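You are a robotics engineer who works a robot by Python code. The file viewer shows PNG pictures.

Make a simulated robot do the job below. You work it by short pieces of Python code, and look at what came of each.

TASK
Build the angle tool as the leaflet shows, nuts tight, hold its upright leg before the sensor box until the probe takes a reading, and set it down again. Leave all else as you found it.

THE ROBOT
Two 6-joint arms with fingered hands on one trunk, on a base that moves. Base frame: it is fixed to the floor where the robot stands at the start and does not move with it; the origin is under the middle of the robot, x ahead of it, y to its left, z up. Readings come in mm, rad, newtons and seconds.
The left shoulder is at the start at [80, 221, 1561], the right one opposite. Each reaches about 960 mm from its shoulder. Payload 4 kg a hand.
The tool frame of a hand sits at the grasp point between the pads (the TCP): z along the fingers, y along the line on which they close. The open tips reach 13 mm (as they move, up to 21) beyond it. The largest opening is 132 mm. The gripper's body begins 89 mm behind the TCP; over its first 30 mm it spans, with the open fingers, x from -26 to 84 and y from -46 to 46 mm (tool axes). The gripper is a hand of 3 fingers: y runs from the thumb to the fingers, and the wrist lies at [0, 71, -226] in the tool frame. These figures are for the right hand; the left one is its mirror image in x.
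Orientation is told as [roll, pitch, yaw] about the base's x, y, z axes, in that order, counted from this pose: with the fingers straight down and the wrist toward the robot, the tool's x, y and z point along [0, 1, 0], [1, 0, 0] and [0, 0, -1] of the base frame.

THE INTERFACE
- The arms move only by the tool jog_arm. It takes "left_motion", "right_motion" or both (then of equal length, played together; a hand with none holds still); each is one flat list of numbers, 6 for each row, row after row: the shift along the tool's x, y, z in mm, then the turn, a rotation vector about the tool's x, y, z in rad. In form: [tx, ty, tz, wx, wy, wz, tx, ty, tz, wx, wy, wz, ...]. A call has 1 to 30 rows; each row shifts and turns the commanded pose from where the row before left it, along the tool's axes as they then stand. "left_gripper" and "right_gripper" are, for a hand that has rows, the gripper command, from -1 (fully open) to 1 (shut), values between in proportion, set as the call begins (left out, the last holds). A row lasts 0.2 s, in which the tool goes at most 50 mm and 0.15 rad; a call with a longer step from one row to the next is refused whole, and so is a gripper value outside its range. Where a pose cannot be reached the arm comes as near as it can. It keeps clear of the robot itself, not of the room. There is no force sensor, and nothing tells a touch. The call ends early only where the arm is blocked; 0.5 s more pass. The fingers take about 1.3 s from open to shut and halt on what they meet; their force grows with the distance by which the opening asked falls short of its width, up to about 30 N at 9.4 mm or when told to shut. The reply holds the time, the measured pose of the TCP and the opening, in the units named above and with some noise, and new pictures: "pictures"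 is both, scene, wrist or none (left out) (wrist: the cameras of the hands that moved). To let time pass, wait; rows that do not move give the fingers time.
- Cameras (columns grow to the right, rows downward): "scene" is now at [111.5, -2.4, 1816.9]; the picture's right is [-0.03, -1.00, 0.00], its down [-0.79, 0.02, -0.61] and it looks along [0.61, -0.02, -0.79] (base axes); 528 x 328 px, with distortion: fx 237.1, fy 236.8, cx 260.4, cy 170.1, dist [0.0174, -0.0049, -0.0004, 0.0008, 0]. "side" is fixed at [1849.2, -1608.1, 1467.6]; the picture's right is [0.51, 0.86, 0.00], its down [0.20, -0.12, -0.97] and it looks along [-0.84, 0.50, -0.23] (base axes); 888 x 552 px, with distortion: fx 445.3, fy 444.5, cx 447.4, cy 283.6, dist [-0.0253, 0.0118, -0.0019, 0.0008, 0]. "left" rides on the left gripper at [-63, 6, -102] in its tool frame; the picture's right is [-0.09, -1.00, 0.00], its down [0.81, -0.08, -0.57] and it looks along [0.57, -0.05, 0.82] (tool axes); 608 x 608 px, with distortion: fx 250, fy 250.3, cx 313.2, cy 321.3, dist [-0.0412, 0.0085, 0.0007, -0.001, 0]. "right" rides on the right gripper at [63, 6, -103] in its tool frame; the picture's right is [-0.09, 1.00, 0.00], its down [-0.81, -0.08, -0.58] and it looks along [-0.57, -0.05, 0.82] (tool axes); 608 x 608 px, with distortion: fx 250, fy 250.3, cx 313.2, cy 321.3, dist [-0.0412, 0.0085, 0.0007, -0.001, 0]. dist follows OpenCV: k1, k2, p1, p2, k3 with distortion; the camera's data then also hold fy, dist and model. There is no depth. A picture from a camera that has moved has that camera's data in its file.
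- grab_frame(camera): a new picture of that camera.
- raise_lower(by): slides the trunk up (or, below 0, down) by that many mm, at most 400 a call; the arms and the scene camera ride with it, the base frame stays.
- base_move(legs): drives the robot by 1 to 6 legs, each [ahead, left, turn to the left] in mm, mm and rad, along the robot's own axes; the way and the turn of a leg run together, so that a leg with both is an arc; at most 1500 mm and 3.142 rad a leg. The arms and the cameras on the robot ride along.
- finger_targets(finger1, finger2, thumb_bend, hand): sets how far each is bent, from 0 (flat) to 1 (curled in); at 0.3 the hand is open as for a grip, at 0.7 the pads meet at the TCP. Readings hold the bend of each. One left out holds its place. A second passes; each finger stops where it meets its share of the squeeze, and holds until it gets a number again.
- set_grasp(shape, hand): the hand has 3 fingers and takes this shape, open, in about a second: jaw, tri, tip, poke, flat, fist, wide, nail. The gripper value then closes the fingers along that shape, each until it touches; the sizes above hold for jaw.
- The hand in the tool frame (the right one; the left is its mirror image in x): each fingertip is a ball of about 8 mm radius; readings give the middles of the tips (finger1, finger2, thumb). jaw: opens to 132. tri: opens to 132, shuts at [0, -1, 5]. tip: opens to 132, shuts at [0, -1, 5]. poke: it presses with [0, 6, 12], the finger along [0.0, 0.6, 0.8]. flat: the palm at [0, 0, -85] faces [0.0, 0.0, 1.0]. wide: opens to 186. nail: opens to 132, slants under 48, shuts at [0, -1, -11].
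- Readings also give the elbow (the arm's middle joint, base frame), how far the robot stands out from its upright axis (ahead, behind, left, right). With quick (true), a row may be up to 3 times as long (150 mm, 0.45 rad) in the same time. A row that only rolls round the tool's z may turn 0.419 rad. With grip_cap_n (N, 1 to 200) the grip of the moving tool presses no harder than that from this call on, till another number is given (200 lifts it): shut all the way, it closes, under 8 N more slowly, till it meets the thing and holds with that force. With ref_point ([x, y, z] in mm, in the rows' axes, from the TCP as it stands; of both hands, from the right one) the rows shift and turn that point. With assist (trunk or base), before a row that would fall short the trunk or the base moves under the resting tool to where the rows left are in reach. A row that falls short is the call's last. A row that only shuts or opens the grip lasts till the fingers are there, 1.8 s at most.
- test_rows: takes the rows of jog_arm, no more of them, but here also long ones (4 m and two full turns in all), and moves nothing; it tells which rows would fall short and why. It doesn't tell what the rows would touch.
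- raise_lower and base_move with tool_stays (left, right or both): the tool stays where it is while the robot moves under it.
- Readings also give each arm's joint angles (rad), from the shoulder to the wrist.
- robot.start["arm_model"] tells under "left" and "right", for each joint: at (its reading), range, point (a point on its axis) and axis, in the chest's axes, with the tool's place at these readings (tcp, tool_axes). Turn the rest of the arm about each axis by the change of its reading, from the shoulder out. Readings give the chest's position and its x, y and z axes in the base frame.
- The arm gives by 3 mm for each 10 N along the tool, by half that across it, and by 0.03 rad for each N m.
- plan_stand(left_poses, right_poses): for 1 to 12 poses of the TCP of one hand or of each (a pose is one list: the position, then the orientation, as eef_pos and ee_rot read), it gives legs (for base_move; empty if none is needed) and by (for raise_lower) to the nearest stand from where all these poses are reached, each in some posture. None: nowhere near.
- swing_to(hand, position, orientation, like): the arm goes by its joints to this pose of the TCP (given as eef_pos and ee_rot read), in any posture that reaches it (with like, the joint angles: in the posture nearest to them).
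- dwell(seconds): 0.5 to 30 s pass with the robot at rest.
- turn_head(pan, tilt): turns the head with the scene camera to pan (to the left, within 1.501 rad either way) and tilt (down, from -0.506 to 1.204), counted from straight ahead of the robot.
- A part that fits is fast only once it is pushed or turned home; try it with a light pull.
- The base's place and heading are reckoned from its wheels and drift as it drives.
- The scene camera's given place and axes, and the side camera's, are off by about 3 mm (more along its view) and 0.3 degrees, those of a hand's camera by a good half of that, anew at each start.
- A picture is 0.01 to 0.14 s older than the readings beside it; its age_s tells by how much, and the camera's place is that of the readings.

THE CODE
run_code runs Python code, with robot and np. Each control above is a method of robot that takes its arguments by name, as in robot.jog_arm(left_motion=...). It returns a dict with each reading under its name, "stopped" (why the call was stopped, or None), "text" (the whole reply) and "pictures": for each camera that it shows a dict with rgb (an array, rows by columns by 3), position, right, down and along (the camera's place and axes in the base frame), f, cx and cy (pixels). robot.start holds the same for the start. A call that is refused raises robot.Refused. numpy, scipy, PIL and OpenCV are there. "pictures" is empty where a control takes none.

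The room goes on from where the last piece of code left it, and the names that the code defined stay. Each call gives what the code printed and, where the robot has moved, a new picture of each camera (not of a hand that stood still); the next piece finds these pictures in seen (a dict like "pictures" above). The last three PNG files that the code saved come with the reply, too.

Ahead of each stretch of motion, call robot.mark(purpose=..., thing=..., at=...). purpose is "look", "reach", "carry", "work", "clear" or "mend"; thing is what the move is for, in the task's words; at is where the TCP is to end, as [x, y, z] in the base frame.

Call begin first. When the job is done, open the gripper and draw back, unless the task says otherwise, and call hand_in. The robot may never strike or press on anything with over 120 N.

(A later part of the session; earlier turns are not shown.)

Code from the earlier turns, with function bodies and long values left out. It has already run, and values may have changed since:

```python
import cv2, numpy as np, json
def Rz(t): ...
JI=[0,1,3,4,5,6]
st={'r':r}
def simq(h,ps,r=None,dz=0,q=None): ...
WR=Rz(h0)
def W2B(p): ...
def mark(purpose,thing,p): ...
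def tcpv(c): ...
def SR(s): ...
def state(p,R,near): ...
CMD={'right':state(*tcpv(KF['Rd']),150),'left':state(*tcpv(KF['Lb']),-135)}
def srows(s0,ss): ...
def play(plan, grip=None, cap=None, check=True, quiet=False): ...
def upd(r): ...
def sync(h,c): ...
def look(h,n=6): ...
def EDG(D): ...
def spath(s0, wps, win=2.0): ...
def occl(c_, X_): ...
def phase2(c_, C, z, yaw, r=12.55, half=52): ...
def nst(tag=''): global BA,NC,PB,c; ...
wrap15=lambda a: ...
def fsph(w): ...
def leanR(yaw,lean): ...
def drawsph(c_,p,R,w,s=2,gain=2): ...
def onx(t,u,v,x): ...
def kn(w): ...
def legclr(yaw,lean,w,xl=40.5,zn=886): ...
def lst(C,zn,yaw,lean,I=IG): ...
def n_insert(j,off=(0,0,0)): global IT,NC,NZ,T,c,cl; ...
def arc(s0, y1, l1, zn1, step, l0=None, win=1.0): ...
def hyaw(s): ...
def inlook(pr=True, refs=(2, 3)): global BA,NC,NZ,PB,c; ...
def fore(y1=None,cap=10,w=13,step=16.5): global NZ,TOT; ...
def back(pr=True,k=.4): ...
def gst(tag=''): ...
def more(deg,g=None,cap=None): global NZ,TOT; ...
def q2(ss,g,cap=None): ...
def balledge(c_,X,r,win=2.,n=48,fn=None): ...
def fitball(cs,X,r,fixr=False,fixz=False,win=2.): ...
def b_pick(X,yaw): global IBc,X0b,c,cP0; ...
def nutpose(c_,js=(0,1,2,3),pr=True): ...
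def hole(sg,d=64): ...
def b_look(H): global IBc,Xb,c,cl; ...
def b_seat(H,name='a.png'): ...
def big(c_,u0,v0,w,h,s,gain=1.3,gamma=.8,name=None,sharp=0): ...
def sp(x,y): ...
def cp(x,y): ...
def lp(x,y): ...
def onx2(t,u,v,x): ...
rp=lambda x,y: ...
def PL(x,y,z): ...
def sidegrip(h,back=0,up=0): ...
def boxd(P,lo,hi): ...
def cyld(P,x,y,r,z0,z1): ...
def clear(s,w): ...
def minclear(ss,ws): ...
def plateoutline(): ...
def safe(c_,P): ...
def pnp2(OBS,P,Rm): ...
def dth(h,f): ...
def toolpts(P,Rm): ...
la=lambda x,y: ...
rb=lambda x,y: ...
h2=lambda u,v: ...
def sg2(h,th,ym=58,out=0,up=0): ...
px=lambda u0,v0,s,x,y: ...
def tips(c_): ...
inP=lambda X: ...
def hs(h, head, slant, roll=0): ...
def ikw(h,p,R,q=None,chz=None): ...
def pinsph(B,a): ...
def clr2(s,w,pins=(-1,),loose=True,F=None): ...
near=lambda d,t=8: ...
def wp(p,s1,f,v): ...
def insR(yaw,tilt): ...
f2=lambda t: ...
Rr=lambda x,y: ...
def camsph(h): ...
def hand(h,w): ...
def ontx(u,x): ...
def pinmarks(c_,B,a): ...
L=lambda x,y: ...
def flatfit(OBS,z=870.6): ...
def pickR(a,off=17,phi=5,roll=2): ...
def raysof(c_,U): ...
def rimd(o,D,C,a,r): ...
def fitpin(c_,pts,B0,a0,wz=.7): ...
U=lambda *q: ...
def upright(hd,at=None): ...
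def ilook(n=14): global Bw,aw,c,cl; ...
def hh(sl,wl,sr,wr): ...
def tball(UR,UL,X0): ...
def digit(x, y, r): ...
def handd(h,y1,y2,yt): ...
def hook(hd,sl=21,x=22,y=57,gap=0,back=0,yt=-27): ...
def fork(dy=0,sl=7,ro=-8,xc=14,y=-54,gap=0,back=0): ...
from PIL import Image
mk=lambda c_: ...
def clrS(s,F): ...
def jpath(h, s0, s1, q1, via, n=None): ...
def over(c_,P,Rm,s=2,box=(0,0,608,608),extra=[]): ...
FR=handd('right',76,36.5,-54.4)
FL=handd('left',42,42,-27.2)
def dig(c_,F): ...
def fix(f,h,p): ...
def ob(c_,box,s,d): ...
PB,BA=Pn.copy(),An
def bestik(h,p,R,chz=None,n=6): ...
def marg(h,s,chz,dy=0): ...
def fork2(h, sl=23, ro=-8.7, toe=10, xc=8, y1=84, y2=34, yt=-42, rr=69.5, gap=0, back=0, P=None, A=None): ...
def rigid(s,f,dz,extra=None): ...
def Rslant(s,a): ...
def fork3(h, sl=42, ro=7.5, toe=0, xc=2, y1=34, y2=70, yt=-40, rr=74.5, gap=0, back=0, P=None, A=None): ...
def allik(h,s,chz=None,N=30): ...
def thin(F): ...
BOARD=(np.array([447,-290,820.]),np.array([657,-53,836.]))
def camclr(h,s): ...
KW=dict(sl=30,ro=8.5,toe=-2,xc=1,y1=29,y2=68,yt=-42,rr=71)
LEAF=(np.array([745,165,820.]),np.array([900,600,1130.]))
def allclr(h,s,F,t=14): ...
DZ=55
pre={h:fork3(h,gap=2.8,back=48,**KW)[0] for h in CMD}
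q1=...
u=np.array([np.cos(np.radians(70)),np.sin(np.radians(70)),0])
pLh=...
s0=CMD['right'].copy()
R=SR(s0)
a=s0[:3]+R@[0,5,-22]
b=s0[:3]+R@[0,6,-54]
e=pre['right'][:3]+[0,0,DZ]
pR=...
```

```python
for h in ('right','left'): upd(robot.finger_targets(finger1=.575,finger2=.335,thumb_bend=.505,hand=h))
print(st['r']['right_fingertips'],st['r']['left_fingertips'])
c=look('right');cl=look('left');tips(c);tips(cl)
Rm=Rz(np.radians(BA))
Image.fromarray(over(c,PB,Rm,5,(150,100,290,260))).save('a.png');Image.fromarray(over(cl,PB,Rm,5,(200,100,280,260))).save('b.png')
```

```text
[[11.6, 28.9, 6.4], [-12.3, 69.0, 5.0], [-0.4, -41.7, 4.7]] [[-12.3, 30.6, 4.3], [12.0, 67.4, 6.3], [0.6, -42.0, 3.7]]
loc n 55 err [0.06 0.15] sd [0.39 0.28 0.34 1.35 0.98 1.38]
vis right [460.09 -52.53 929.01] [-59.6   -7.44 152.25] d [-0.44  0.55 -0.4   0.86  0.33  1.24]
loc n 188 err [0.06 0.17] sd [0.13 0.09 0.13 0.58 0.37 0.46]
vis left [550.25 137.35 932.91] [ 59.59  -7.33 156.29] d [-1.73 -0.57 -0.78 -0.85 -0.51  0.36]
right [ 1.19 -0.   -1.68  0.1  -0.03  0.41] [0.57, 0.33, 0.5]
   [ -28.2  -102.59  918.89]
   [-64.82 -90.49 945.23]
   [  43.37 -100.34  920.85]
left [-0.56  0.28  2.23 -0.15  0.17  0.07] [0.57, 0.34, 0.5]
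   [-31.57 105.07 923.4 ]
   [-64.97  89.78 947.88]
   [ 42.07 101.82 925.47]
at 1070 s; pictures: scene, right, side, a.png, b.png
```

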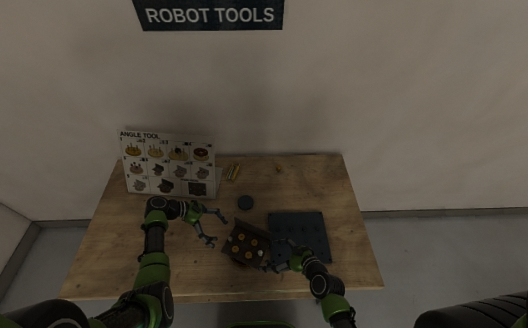

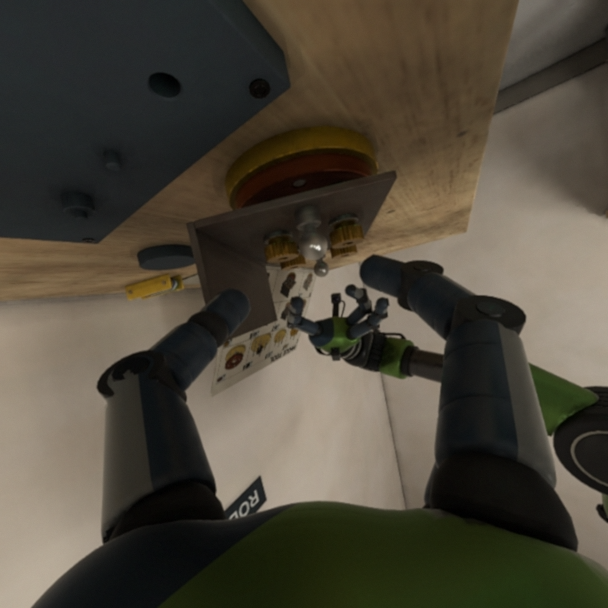

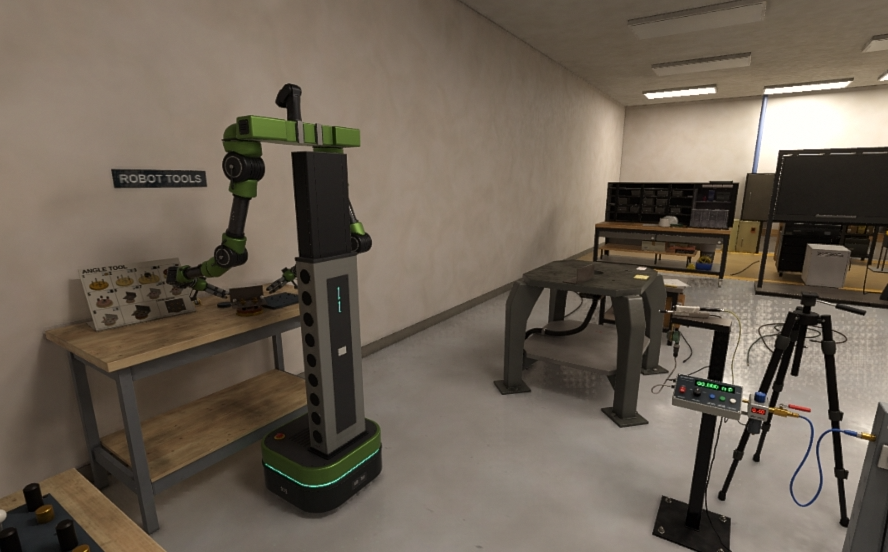

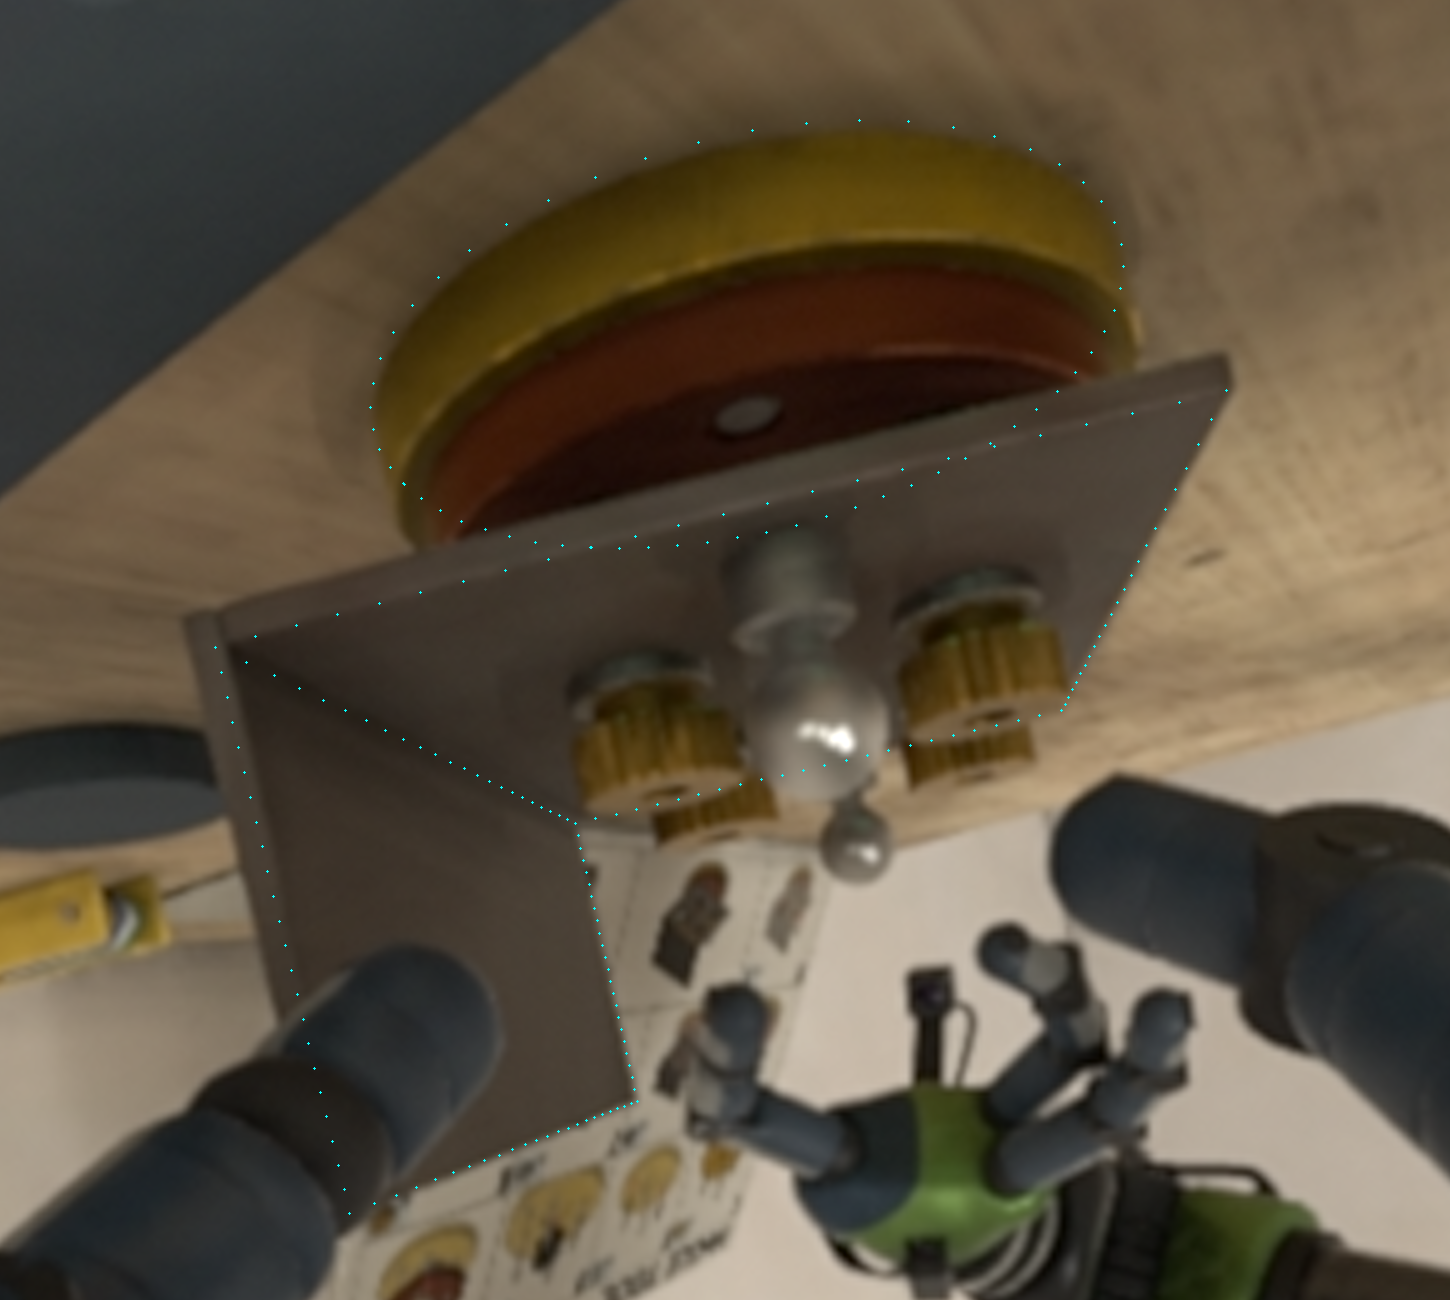

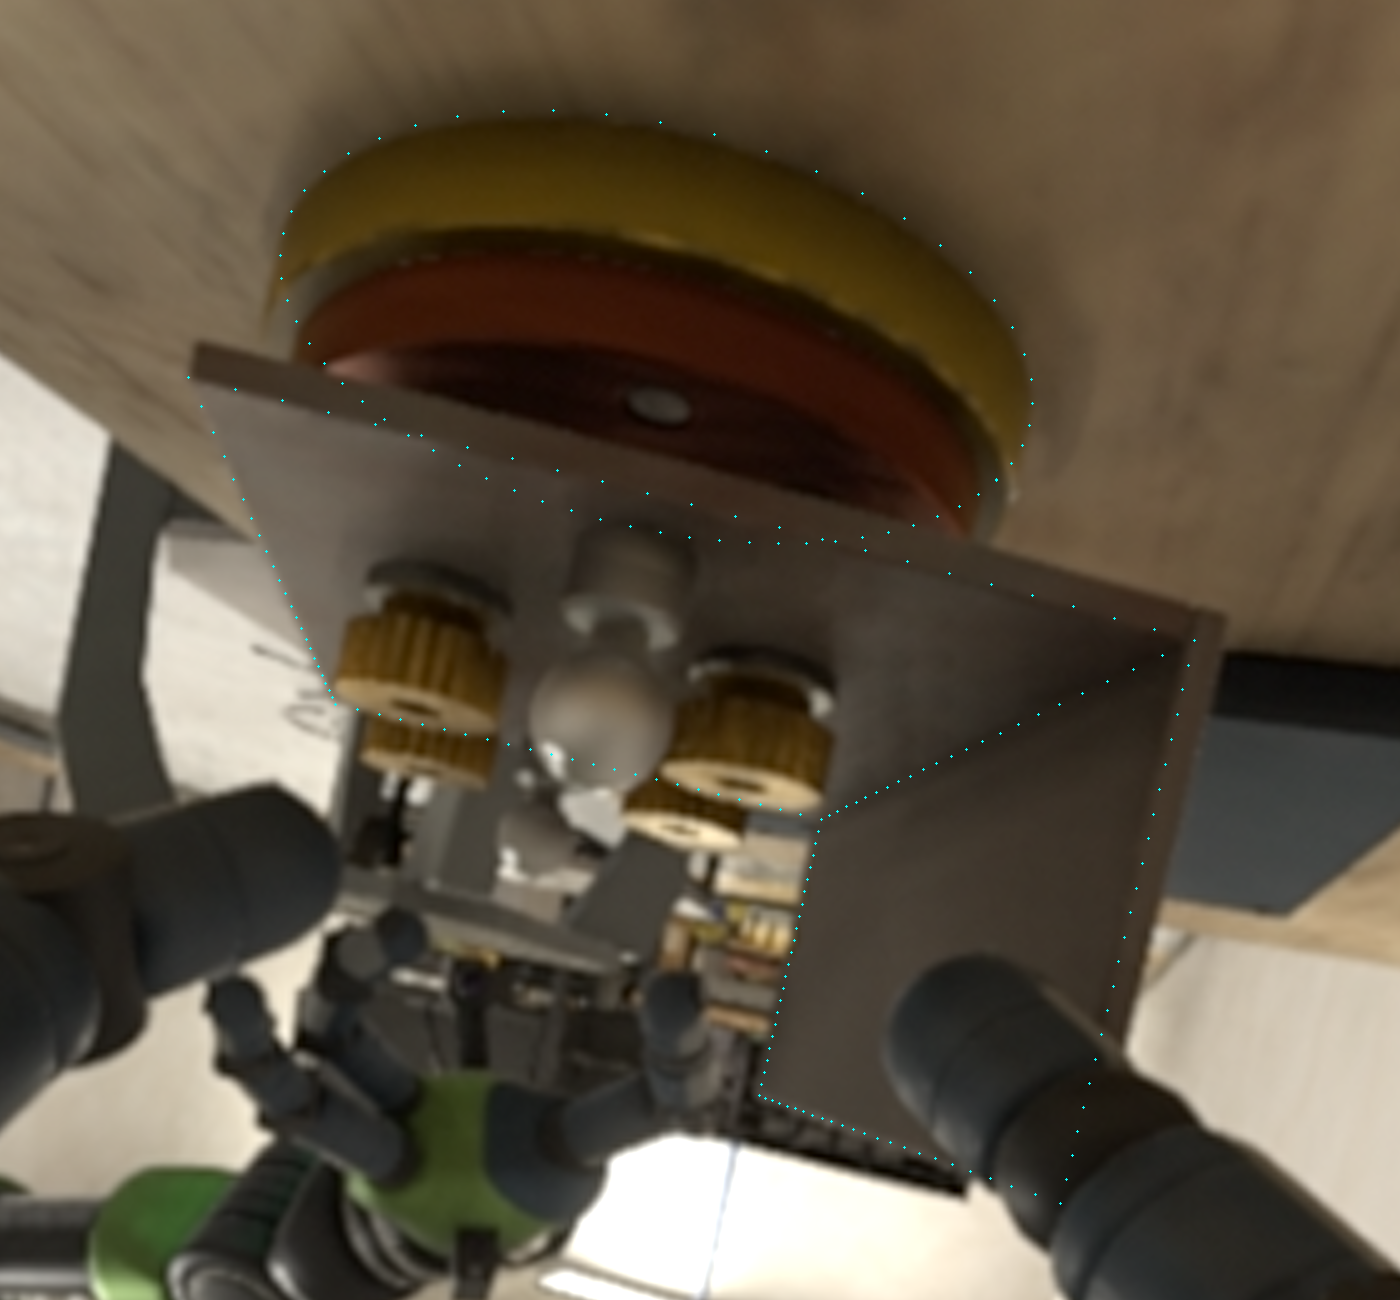

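```python
sync('right',c);sync('left',cl)
mark('reach','angle tool',pre['right'][:3])
upd(robot.raise_lower(by=-DZ))
for h in CMD: CMD[h][2]-=DZ
c=look('right');cl=look('left');tips(c);tips(cl)
Image.fromarray(over(c,PB,Rm,5,(150,160,300,280))).save('a.png');Image.fromarray(over(cl,PB,Rm,5,(180,160,300,280))).save('b.png')
```

```text
loc n 26 err [0.07 0.1 ] sd [0.27 0.4  0.37 2.16 2.28 2.13]
vis right [459.46 -52.25 874.18] [-59.48  -7.41 152.13] d [ 0.41 -0.19 -0.38 -0.18 -0.02  0.07]
loc n 227 err [0.08 0.2 ] sd [0.08 0.09 0.08 0.64 0.26 0.68]
vis left [550.37 137.41 878.18] [ 59.65  -7.34 156.3 ] d [-1.22 -1.65 -0.12 -2.24  1.08 -0.85]
right [-0.63  0.28  0.17 -0.08 -0.15 -0.07] [0.57, 0.33, 0.5]
   [ -28.87 -102.57  864.03]
   [-65.49 -90.35 890.33]
   [  42.7  -100.45  866.04]
left [ 0.12  0.05  0.27  0.03 -0.06  0.01] [0.57, 0.33, 0.5]
   [-31.49 105.15 868.67]
   [-65.94  91.58 894.09]
   [ 42.15 101.92 870.74]
at 1071 s; pictures: scene, right, left, side, a.png, b.png
```

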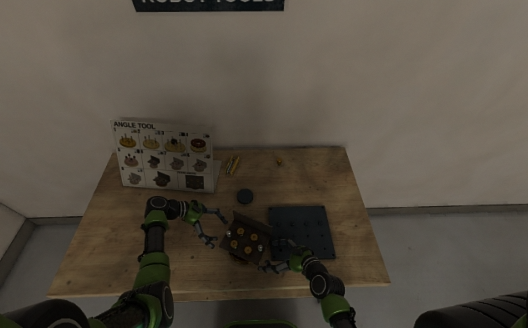

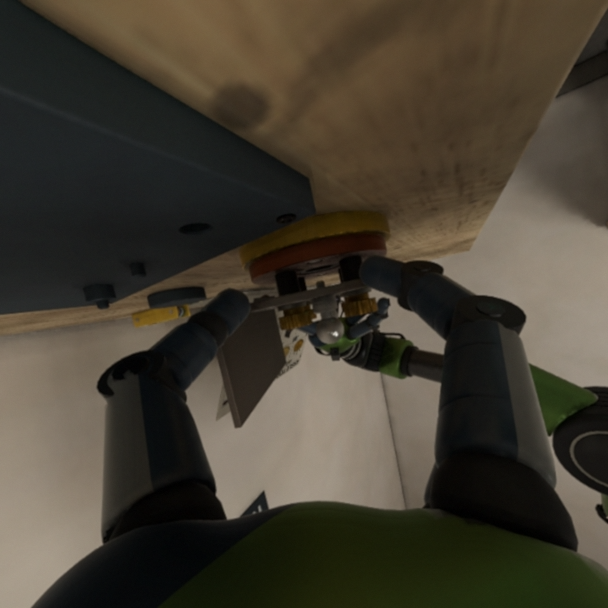

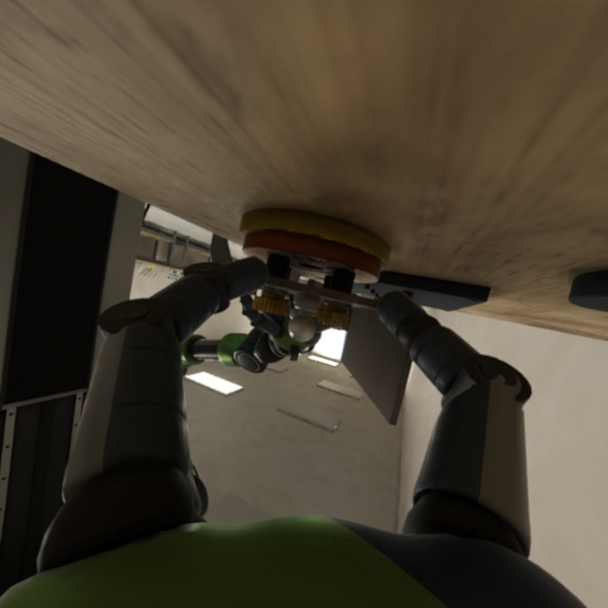

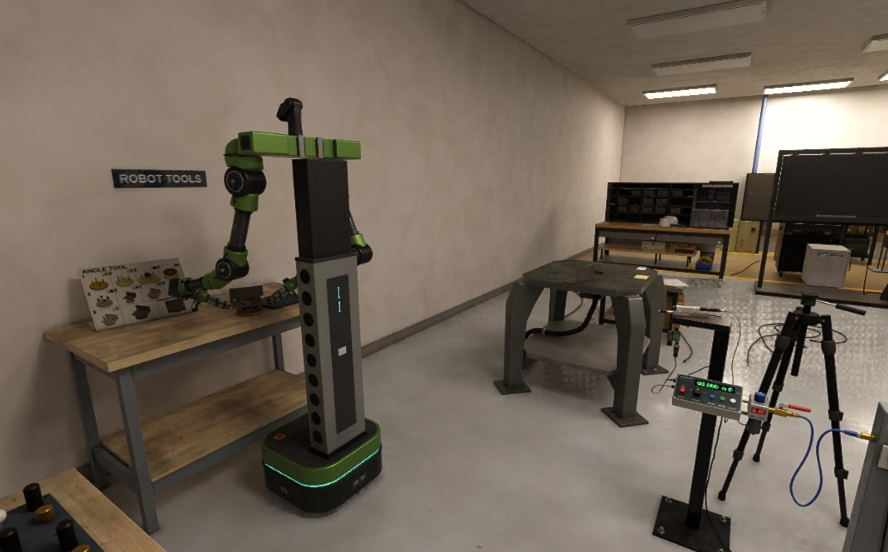

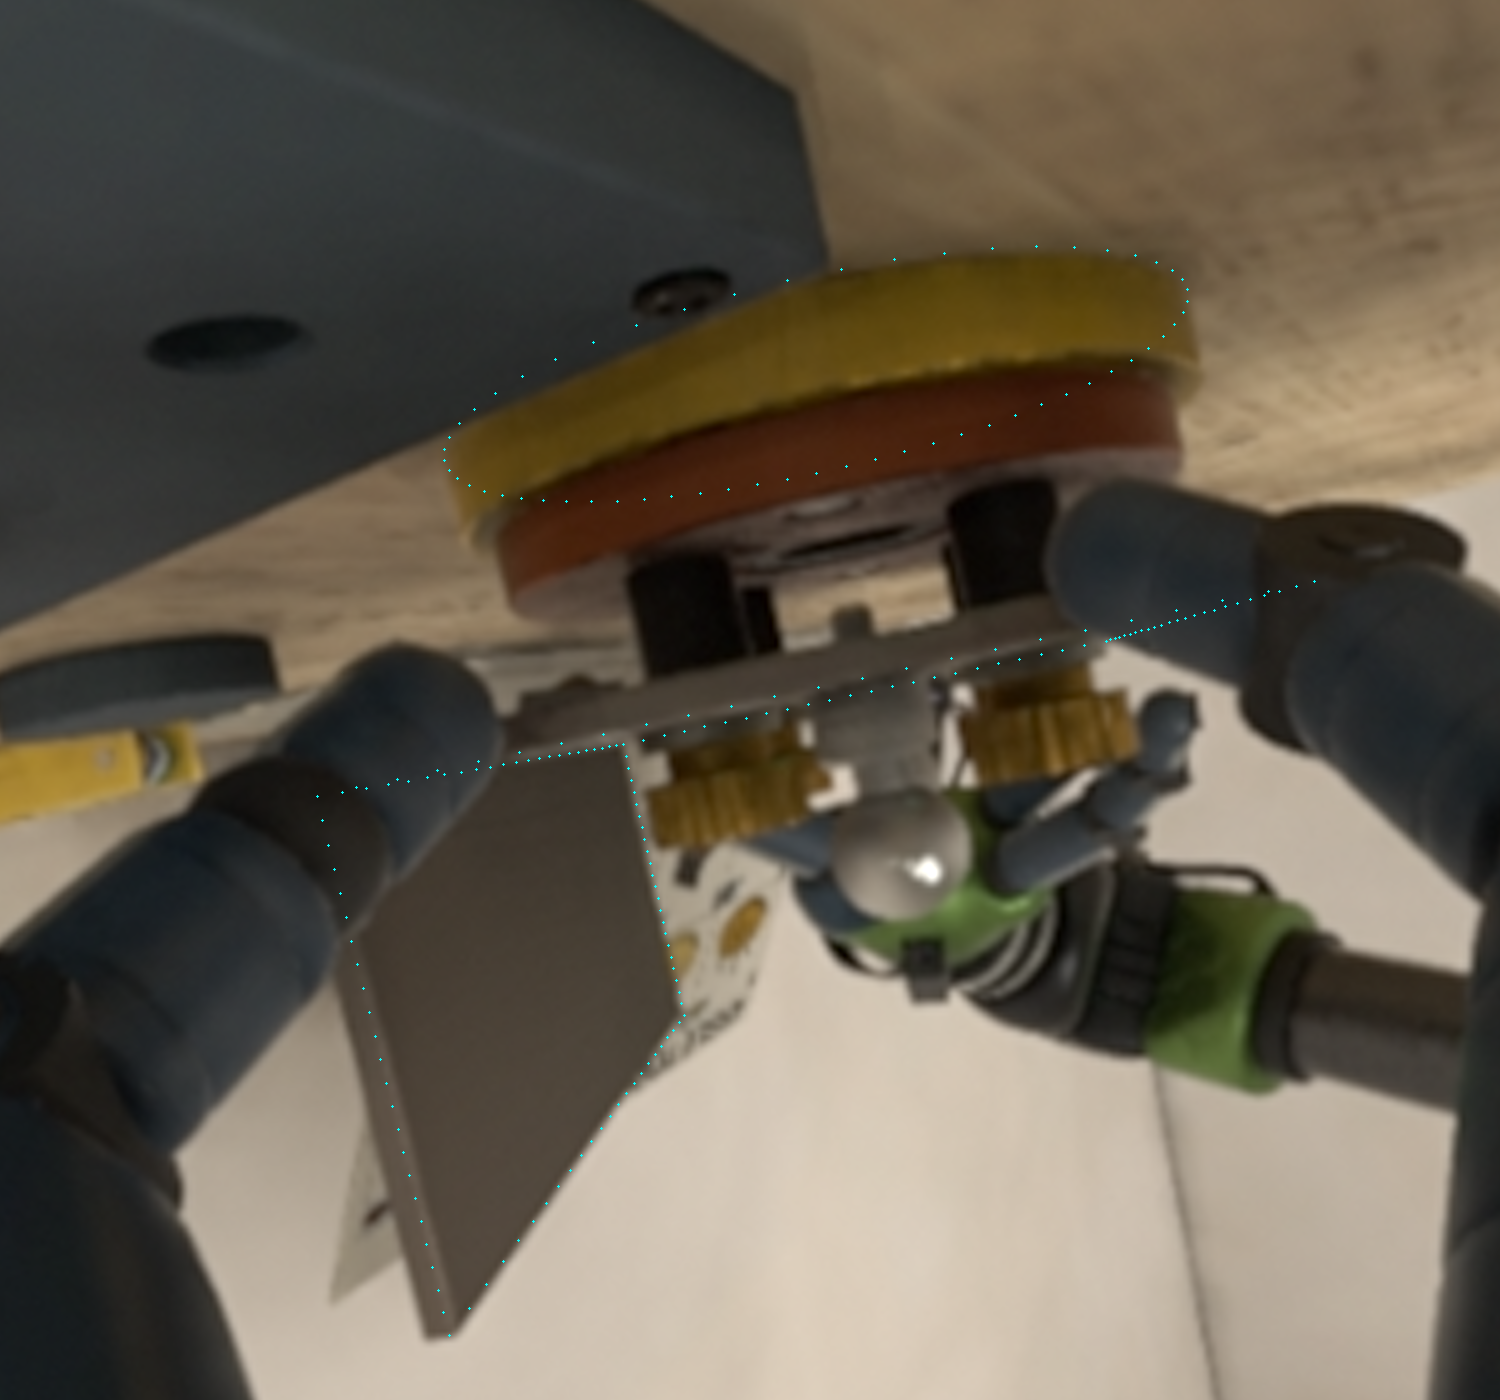

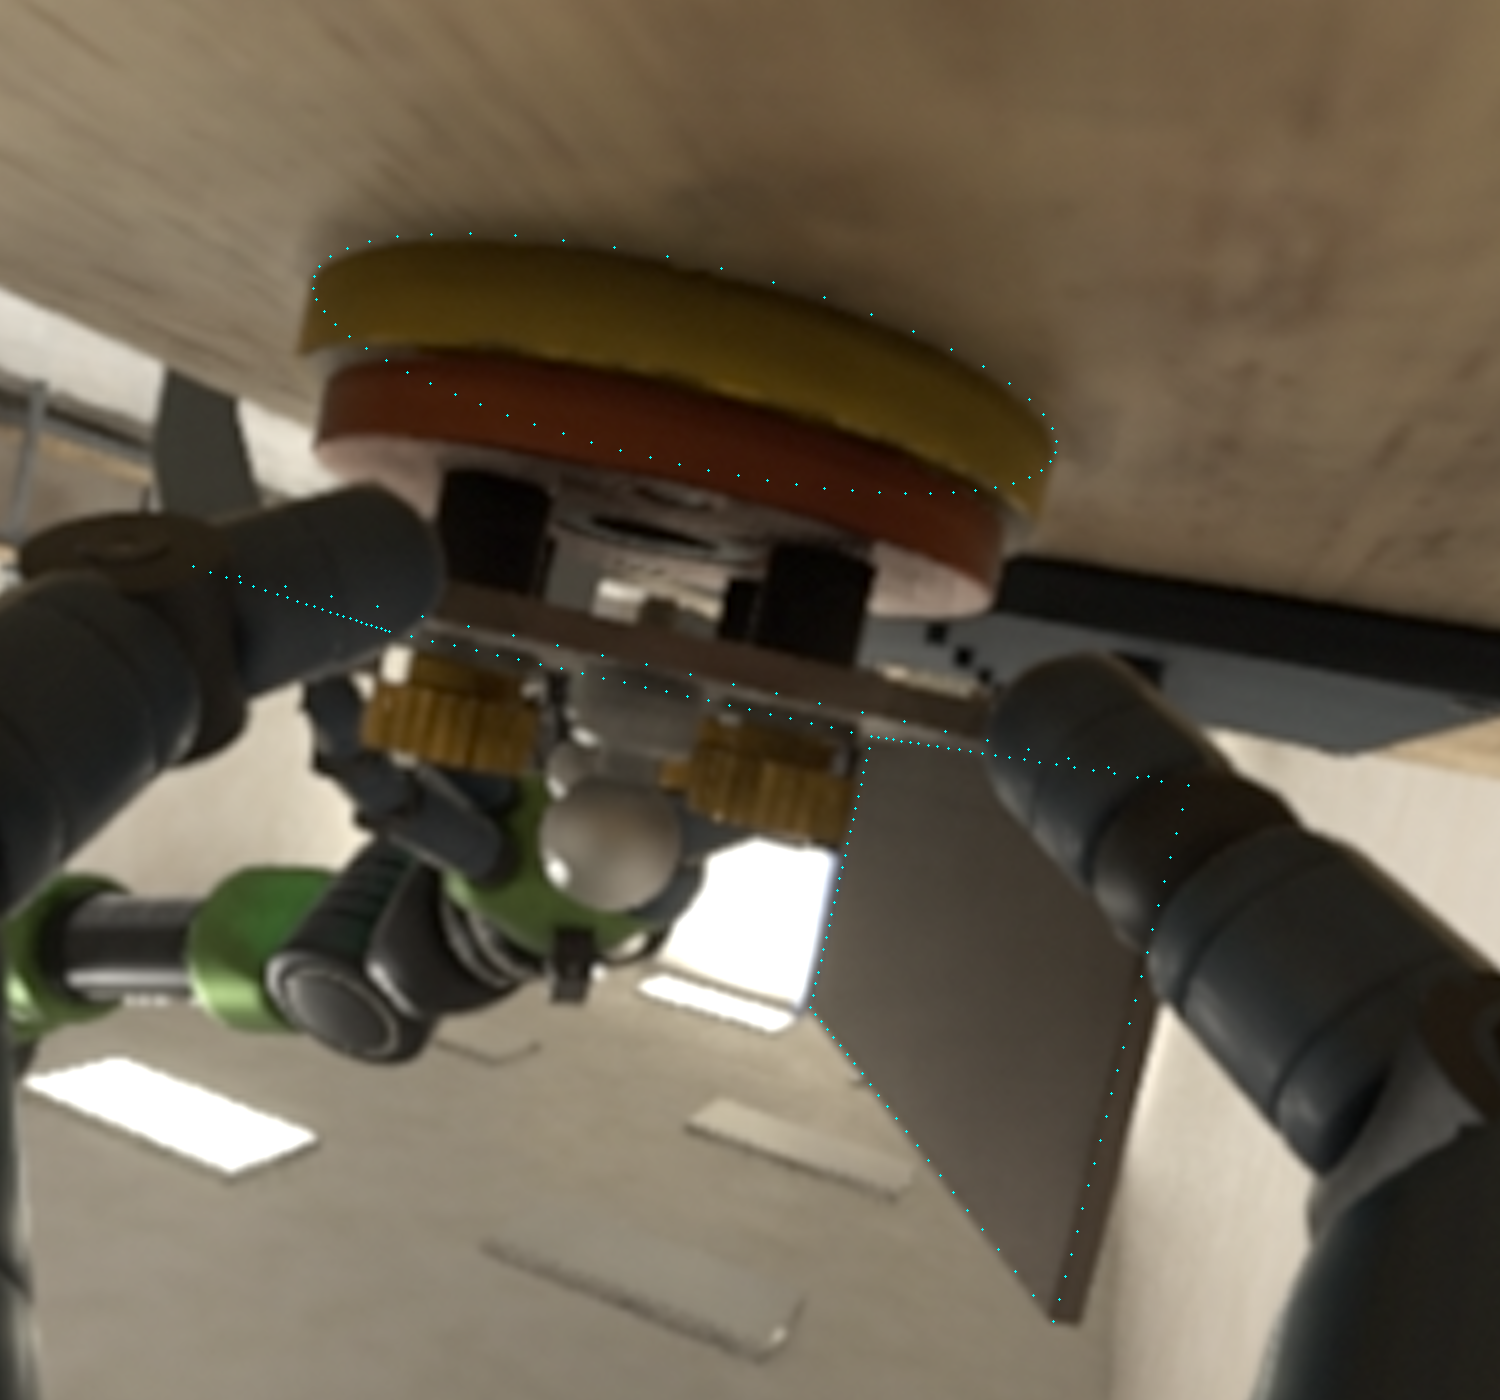

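```python
sync('right',c);sync('left',cl)
FIN={};PP={};FM={}
for h in CMD:
    FIN[h],inf,FM[h]=fork3(h,gap=2.4,**KW);m1=fork3(h,gap=5,back=30,**KW)[0]
    PP[h]=spath(CMD[h],[wp(m1[:3],FIN[h],1,9),wp(FIN[h][:3],FIN[h],1,8)]);print(h,inf,FIN[h])
    for s in PP[h]: print('  ',s[:3],near(clrS(s,thin(FM[h])),8),camclr(h,s))
print(robot.test_rows(**{h+'_motion':srows(CMD[h],PP[h]) for h in CMD})['text'])
```

```text
right {'tops': array([ 0.1, -0.1]), 'cx': array([-46.7,  53.6]), 'tips': [[-31.1, -62.7, 842.3], [-66.6, -49.2, 867.9], [40.8, -59.5, 843.5]]} [475.71 -14.51 852.09 159.03  57.74 -20.51]
   [460.16 -50.54 872.99] {} (np.float64(31.6), np.float64(36.0))
   [462.14 -45.72 869.65] {'plate': 5.9} (np.float64(28.1), np.float64(32.5))
   [464.83 -39.26 865.38] {'plate': 2.9} (np.float64(23.6), np.float64(27.9))
   [467.54 -32.98 861.73] {'plate': 3.1} (np.float64(19.9), np.float64(23.7))
   [470.26 -26.82 858.51] {'plate': 3.1} (np.float64(16.7), np.float64(19.7))
   [472.99 -20.67 855.3 ] {'plate': 2.9, 'board': 7.9} (np.float64(13.5), np.float64(15.8))
   [475.   -16.12 852.93] {'plate': 2.4, 'base': 3.8, 'board': 7.4} (np.float64(11.1), np.float64(13.0))
   [475.71 -14.51 852.09] {'plate': 2.2, 'leg': 7.9, 'base': 2.3, 'board': 7.2} (np.float64(10.2), np.float64(12.1))
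left {'tops': array([ 0.1, -0.1]), 'cx': array([-46.7,  53.6]), 'tips': [[-31.1, 62.7, 842.3], [-66.6, 49.2, 867.9], [40.8, 59.5, 843.5]]} [531.38 100.33 852.09 173.69 -56.85  23.87]
   [549.6  135.83 876.66] {} (np.float64(35.0), np.float64(255.6))
   [547.45 131.4  872.35] {'plate': 6.1} (np.float64(30.6), np.float64(250.1))
   [544.49 125.36 866.8 ] {'plate': 2.6} (np.float64(25.0), np.float64(242.6))
   [541.34 119.19 862.36] {'plate': 3.0} (np.float64(20.5), np.float64(235.4))
   [538.03 112.91 858.88] {'plate': 3.1} (np.float64(17.0), np.float64(228.4))
   [534.71 106.62 855.48] {'plate': 2.9} (np.float64(13.6), np.float64(221.4))
   [532.25 101.98 852.97] {'plate': 2.4, 'base': 3.9} (np.float64(11.1), np.float64(216.2))
   [531.38 100.33 852.09] {'plate': 2.2, 'leg': 7.9, 'base': 2.3} (np.float64(10.2), np.float64(214.4))
every row is in reach
left fingertips at the last pose, as now bent (base frame): [[-442.0, -1437.0, 842.0], [-407.0, -1422.0, 868.0], [-515.0, -1438.0, 844.0]]
right fingertips at the last pose, as now bent (base frame): [[-448.0, -1310.0, 842.0], [-412.0, -1321.0, 868.0], [-521.0, -1314.0, 844.0]]
at 1071 s; pictures: scene, side
```

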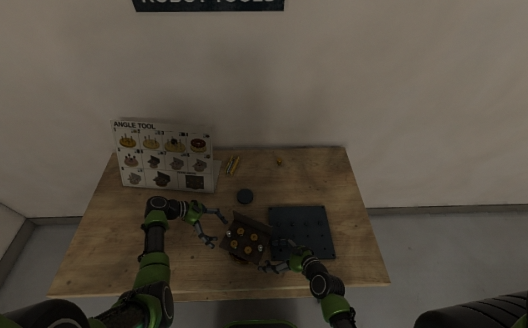

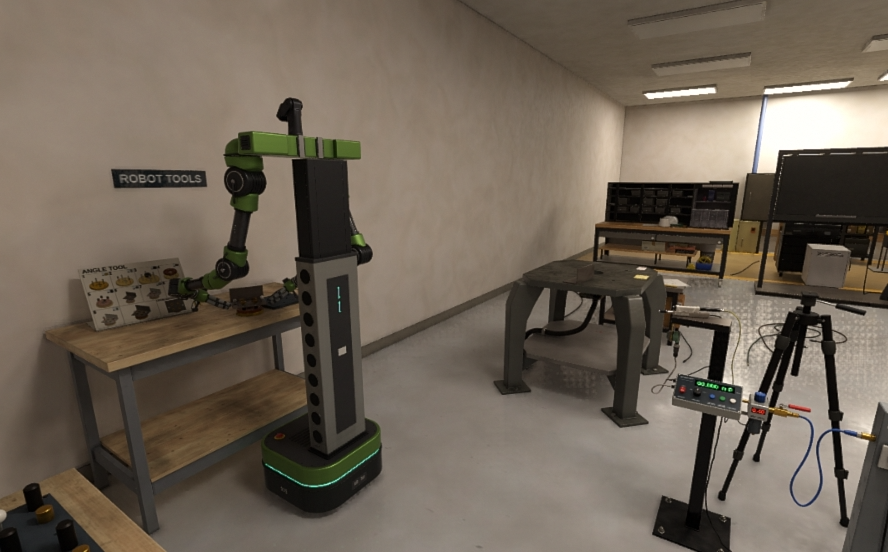

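```python
mark('reach','angle tool',FIN['right'][:3])
play(PP)
c=look('right');cl=look('left');tips(c);tips(cl)
for h,c_ in (('right',c),('left',cl)): print(h,near(clrS(state(*tcpv(c_),CMD[h][3]),thin(FM[h])),9))
Image.fromarray(over(c,PB,Rm,4,(110,170,400,360))).save('a.png');Image.fromarray(over(cl,PB,Rm,4,(120,170,400,360))).save('b.png')
```

```text
right t 1073.5 cmd [475.71 -14.51 852.09 159.03  57.74 -20.51] read-cmd [ 0.58  0.16 -0.59 -0.22 -0.1  -0.1 ] w 58.2 tips [[11.6, 28.9, 6.4], [-12.3, 69.0, 5.0], [-0.4, -41.7, 4.7]]
left t 1073.5 cmd [531.38 100.33 852.09 173.69 -56.85  23.87] read-cmd [-0.17 -1.36 -0.89  0.    0.06  0.14] w 57.2 tips [[-12.3, 30.6, 4.3], [11.8, 68.5, 4.4], [0.6, -42.0, 3.7]]
loc n 18 err [0.09 0.25] sd [0.2  0.49 0.29 2.27 2.39 2.3 ]
vis right [475.73 -15.72 851.77] [-59.57  -7.47 151.66] d [ 0.09 -0.12 -1.37 -0.76 -0.57  0.17]
loc n 84 err [0.08 0.28] sd [0.15 0.18 0.11 1.21 0.5  1.56]
vis left [531.35  99.45 852.7 ] [ 59.6   -7.35 156.28] d [-0.01 -1.08 -0.41 -0.04  0.01 -0.4 ]
right [ 0.02 -1.21 -0.32 -0.26 -0.17 -0.06] [0.57, 0.33, 0.5]
   [-30.16 -62.33 841.66]
   [-66.64 -49.84 868.01]
   [ 41.43 -60.81 843.59]
left [-0.03 -0.88  0.61 -0.13  0.16  0.09] [0.57, 0.33, 0.5]
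   [-32.05  62.72 843.2 ]
   [-66.5   49.14 868.61]
   [ 41.59  59.46 845.25]
right {'plate': 2.8, 'leg': 8.3, 'base': 2.4, 'board': 6.3}
left {'plate': 1.3, 'leg': 6.8, 'base': 2.5}
at 1073 s; pictures: scene, right, left, side, a.png, b.png
```

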